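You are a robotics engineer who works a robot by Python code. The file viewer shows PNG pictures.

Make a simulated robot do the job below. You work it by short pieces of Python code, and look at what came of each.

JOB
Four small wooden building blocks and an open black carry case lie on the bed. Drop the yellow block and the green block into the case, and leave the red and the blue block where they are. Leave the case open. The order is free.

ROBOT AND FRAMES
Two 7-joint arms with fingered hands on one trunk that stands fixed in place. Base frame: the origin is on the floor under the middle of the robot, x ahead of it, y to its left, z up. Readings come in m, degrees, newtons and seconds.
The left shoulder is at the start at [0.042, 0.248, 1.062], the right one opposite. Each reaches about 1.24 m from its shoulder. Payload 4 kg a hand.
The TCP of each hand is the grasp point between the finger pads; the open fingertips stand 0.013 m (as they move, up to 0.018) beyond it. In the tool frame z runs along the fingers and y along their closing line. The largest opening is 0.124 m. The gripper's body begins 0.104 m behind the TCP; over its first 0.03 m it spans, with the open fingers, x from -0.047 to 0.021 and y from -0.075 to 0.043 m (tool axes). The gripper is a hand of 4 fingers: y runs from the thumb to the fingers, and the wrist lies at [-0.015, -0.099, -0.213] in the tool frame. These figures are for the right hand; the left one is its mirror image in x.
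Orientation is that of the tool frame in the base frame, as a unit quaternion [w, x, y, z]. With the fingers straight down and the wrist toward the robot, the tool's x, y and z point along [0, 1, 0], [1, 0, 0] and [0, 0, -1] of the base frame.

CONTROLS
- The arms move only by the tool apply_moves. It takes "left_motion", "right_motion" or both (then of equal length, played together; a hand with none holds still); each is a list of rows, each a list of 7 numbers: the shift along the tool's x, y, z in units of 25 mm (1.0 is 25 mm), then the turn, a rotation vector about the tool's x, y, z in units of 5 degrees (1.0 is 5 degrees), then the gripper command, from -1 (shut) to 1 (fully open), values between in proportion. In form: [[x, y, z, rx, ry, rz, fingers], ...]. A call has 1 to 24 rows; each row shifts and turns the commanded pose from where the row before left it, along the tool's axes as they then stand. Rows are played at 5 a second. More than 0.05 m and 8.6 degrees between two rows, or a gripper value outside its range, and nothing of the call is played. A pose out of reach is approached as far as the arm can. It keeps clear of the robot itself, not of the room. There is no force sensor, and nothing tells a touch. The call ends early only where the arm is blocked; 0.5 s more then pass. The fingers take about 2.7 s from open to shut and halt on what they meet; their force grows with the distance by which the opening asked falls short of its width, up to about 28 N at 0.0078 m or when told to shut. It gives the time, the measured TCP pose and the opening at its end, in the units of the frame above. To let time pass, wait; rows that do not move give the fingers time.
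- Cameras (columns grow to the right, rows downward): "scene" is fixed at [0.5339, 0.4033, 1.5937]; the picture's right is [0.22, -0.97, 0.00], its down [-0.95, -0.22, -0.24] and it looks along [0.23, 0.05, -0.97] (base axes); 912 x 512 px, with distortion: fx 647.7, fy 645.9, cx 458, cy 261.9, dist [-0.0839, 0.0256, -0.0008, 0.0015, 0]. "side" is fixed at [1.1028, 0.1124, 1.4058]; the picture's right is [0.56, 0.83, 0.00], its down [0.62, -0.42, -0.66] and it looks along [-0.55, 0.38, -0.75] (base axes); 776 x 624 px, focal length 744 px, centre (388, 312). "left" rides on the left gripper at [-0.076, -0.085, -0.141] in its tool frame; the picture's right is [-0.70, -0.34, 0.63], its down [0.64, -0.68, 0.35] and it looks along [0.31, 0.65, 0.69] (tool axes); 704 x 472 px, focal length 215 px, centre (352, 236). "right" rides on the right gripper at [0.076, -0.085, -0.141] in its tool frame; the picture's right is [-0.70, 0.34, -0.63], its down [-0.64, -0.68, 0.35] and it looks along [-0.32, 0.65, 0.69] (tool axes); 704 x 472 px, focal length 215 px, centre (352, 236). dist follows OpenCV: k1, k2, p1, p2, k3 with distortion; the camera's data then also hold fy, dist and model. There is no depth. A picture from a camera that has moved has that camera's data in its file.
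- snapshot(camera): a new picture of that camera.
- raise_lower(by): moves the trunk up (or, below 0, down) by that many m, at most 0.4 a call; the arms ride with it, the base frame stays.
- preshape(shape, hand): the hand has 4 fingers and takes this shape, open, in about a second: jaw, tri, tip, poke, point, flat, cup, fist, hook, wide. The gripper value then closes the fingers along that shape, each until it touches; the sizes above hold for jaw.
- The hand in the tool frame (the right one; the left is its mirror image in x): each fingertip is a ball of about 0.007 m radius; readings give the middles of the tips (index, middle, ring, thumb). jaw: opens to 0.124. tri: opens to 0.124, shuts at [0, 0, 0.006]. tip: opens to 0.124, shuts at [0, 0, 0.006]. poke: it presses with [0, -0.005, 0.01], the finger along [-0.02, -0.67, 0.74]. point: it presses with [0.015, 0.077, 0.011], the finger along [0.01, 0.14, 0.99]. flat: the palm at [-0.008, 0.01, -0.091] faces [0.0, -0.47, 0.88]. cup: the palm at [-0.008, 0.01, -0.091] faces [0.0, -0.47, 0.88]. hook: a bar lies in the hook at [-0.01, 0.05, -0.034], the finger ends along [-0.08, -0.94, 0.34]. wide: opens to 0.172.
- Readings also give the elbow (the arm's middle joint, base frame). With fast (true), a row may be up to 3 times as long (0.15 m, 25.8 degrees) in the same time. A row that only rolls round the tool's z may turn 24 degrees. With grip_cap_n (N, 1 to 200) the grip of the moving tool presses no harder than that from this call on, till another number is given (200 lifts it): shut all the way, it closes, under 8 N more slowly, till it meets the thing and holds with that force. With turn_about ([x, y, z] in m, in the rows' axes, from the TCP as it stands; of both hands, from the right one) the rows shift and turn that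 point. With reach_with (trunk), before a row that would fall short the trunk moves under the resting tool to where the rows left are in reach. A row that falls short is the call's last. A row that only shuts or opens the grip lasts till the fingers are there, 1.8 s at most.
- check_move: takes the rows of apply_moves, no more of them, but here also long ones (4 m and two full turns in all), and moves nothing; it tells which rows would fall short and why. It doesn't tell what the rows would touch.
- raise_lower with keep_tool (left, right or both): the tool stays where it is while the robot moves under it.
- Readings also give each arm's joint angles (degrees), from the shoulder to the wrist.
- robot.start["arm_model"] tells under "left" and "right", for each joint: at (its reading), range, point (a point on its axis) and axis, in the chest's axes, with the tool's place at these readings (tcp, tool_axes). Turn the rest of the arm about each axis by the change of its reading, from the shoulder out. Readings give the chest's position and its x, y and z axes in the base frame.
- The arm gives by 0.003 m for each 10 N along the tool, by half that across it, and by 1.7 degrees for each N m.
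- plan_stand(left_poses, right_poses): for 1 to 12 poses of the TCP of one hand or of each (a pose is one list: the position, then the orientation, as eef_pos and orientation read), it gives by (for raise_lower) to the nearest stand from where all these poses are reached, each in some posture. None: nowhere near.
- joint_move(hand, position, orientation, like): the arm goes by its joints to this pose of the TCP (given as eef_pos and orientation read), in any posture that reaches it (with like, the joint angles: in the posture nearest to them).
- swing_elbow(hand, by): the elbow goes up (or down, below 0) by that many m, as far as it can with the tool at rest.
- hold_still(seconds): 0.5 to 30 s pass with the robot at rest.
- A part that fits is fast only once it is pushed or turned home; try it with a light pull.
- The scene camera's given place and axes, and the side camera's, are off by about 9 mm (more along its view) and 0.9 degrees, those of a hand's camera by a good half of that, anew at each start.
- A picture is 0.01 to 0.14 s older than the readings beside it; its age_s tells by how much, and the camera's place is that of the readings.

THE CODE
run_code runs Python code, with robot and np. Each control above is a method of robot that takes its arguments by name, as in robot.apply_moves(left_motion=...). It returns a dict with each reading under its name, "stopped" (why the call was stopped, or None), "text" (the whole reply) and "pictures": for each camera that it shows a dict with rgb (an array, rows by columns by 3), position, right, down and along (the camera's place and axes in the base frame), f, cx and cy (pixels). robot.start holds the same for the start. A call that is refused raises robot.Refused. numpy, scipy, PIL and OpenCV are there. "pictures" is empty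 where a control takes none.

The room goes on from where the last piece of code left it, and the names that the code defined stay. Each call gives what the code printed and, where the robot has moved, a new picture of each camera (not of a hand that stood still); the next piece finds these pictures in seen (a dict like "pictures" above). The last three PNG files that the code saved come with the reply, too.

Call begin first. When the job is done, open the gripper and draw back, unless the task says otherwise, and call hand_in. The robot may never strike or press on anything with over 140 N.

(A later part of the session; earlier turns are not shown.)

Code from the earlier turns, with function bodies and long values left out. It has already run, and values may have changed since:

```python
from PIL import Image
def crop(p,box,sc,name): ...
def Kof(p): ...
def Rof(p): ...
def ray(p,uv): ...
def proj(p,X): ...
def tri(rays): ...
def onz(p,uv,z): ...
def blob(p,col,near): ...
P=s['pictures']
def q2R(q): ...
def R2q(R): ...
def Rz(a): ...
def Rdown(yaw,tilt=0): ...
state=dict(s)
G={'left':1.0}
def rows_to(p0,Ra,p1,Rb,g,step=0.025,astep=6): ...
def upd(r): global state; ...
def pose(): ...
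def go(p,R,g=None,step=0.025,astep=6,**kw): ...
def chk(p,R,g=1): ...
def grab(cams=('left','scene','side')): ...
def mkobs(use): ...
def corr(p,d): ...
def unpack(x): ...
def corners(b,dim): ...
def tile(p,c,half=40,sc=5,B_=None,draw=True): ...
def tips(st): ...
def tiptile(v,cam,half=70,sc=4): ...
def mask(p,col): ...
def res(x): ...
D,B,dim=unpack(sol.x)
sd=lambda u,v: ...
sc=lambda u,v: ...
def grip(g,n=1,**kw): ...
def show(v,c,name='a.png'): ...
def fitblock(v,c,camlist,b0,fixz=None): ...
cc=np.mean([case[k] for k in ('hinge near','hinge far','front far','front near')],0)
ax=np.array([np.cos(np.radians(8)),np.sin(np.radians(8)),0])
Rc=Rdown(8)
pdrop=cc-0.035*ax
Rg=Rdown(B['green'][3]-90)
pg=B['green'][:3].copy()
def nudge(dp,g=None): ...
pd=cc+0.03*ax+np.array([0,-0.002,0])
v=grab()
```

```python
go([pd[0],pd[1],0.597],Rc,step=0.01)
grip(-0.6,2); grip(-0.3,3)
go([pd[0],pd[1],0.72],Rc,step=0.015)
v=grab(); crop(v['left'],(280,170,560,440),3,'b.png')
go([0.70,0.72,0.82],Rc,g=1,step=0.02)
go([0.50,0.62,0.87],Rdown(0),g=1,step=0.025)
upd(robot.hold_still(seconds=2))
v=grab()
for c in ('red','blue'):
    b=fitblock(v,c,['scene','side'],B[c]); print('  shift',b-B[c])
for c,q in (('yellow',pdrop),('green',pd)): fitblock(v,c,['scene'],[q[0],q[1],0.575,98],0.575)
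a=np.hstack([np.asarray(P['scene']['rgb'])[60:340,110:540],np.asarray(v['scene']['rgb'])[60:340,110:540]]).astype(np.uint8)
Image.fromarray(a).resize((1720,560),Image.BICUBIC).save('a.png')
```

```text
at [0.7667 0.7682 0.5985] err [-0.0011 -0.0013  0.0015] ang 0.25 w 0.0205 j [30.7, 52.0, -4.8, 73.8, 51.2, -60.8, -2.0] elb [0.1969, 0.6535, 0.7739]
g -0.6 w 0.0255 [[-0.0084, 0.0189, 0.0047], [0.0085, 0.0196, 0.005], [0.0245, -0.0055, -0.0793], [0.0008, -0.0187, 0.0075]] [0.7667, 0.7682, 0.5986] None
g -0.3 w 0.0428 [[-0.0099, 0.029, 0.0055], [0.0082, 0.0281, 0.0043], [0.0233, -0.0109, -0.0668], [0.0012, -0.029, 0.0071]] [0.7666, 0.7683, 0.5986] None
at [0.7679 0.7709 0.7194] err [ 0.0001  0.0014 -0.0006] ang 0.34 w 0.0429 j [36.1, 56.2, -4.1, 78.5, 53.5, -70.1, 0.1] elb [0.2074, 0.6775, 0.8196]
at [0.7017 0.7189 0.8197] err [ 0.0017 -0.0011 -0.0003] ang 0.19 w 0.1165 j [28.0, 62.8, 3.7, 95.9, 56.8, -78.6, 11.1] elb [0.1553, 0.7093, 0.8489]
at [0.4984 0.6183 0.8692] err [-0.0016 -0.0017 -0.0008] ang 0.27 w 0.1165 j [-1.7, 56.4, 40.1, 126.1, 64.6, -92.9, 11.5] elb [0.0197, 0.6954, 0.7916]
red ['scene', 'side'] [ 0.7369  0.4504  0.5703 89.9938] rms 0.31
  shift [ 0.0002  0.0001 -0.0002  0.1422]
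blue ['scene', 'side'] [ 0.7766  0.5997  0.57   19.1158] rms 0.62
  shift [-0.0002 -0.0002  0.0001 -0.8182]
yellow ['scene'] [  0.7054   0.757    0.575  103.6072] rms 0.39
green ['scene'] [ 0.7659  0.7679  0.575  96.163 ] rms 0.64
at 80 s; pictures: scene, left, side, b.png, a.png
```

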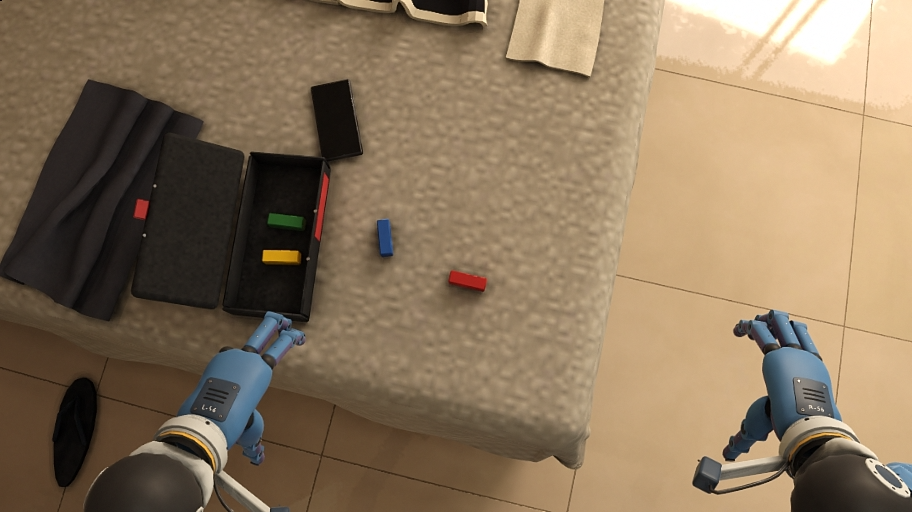

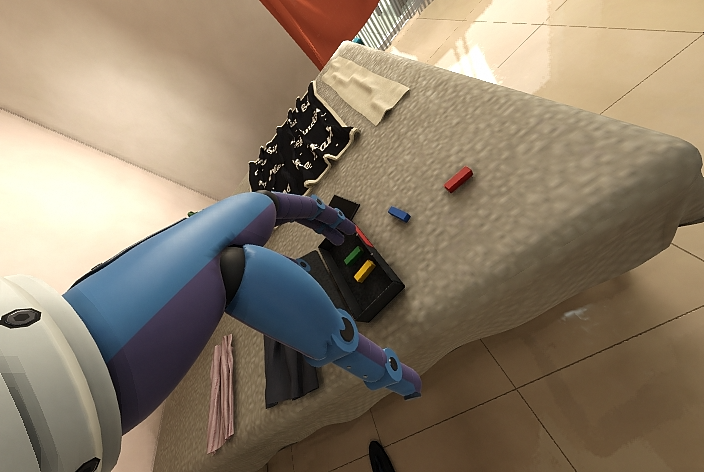

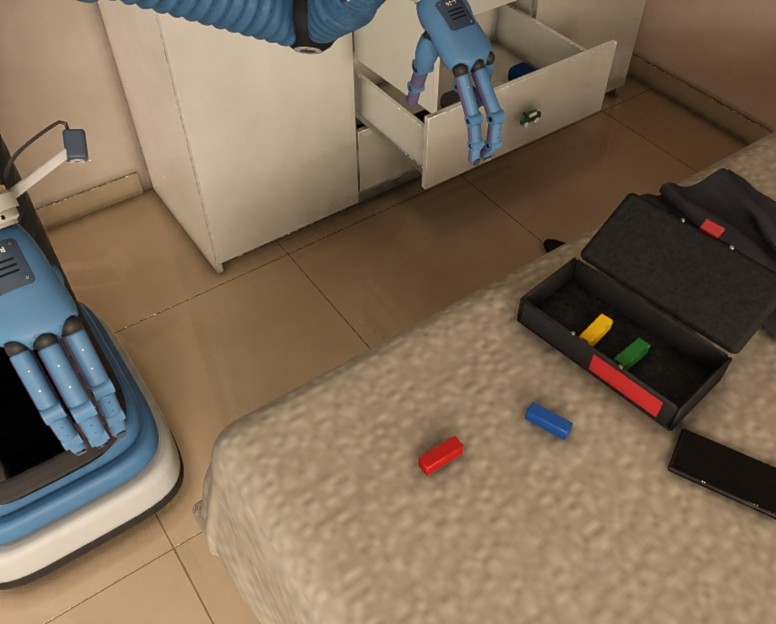

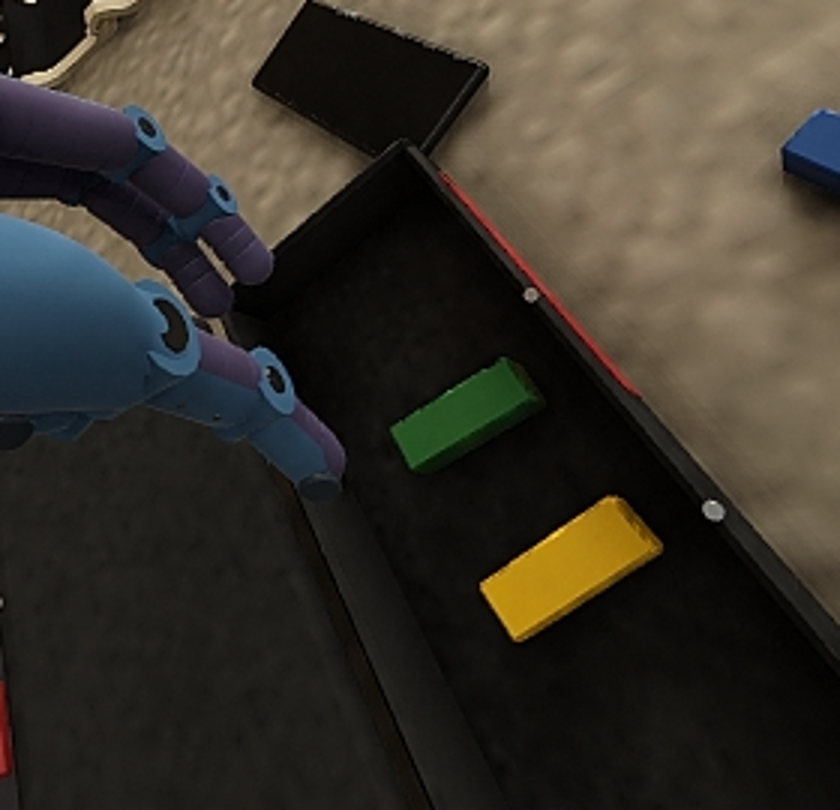

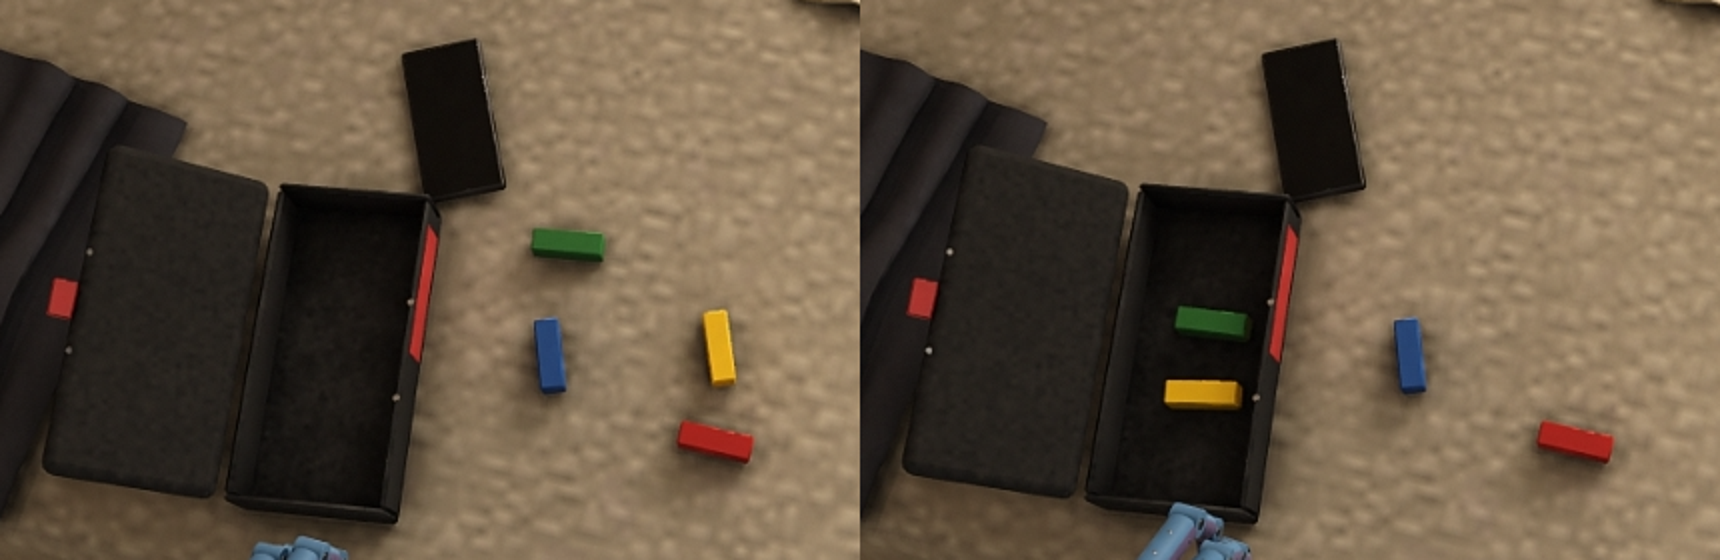

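Request:
hand_in()

```text
Handed in.
```

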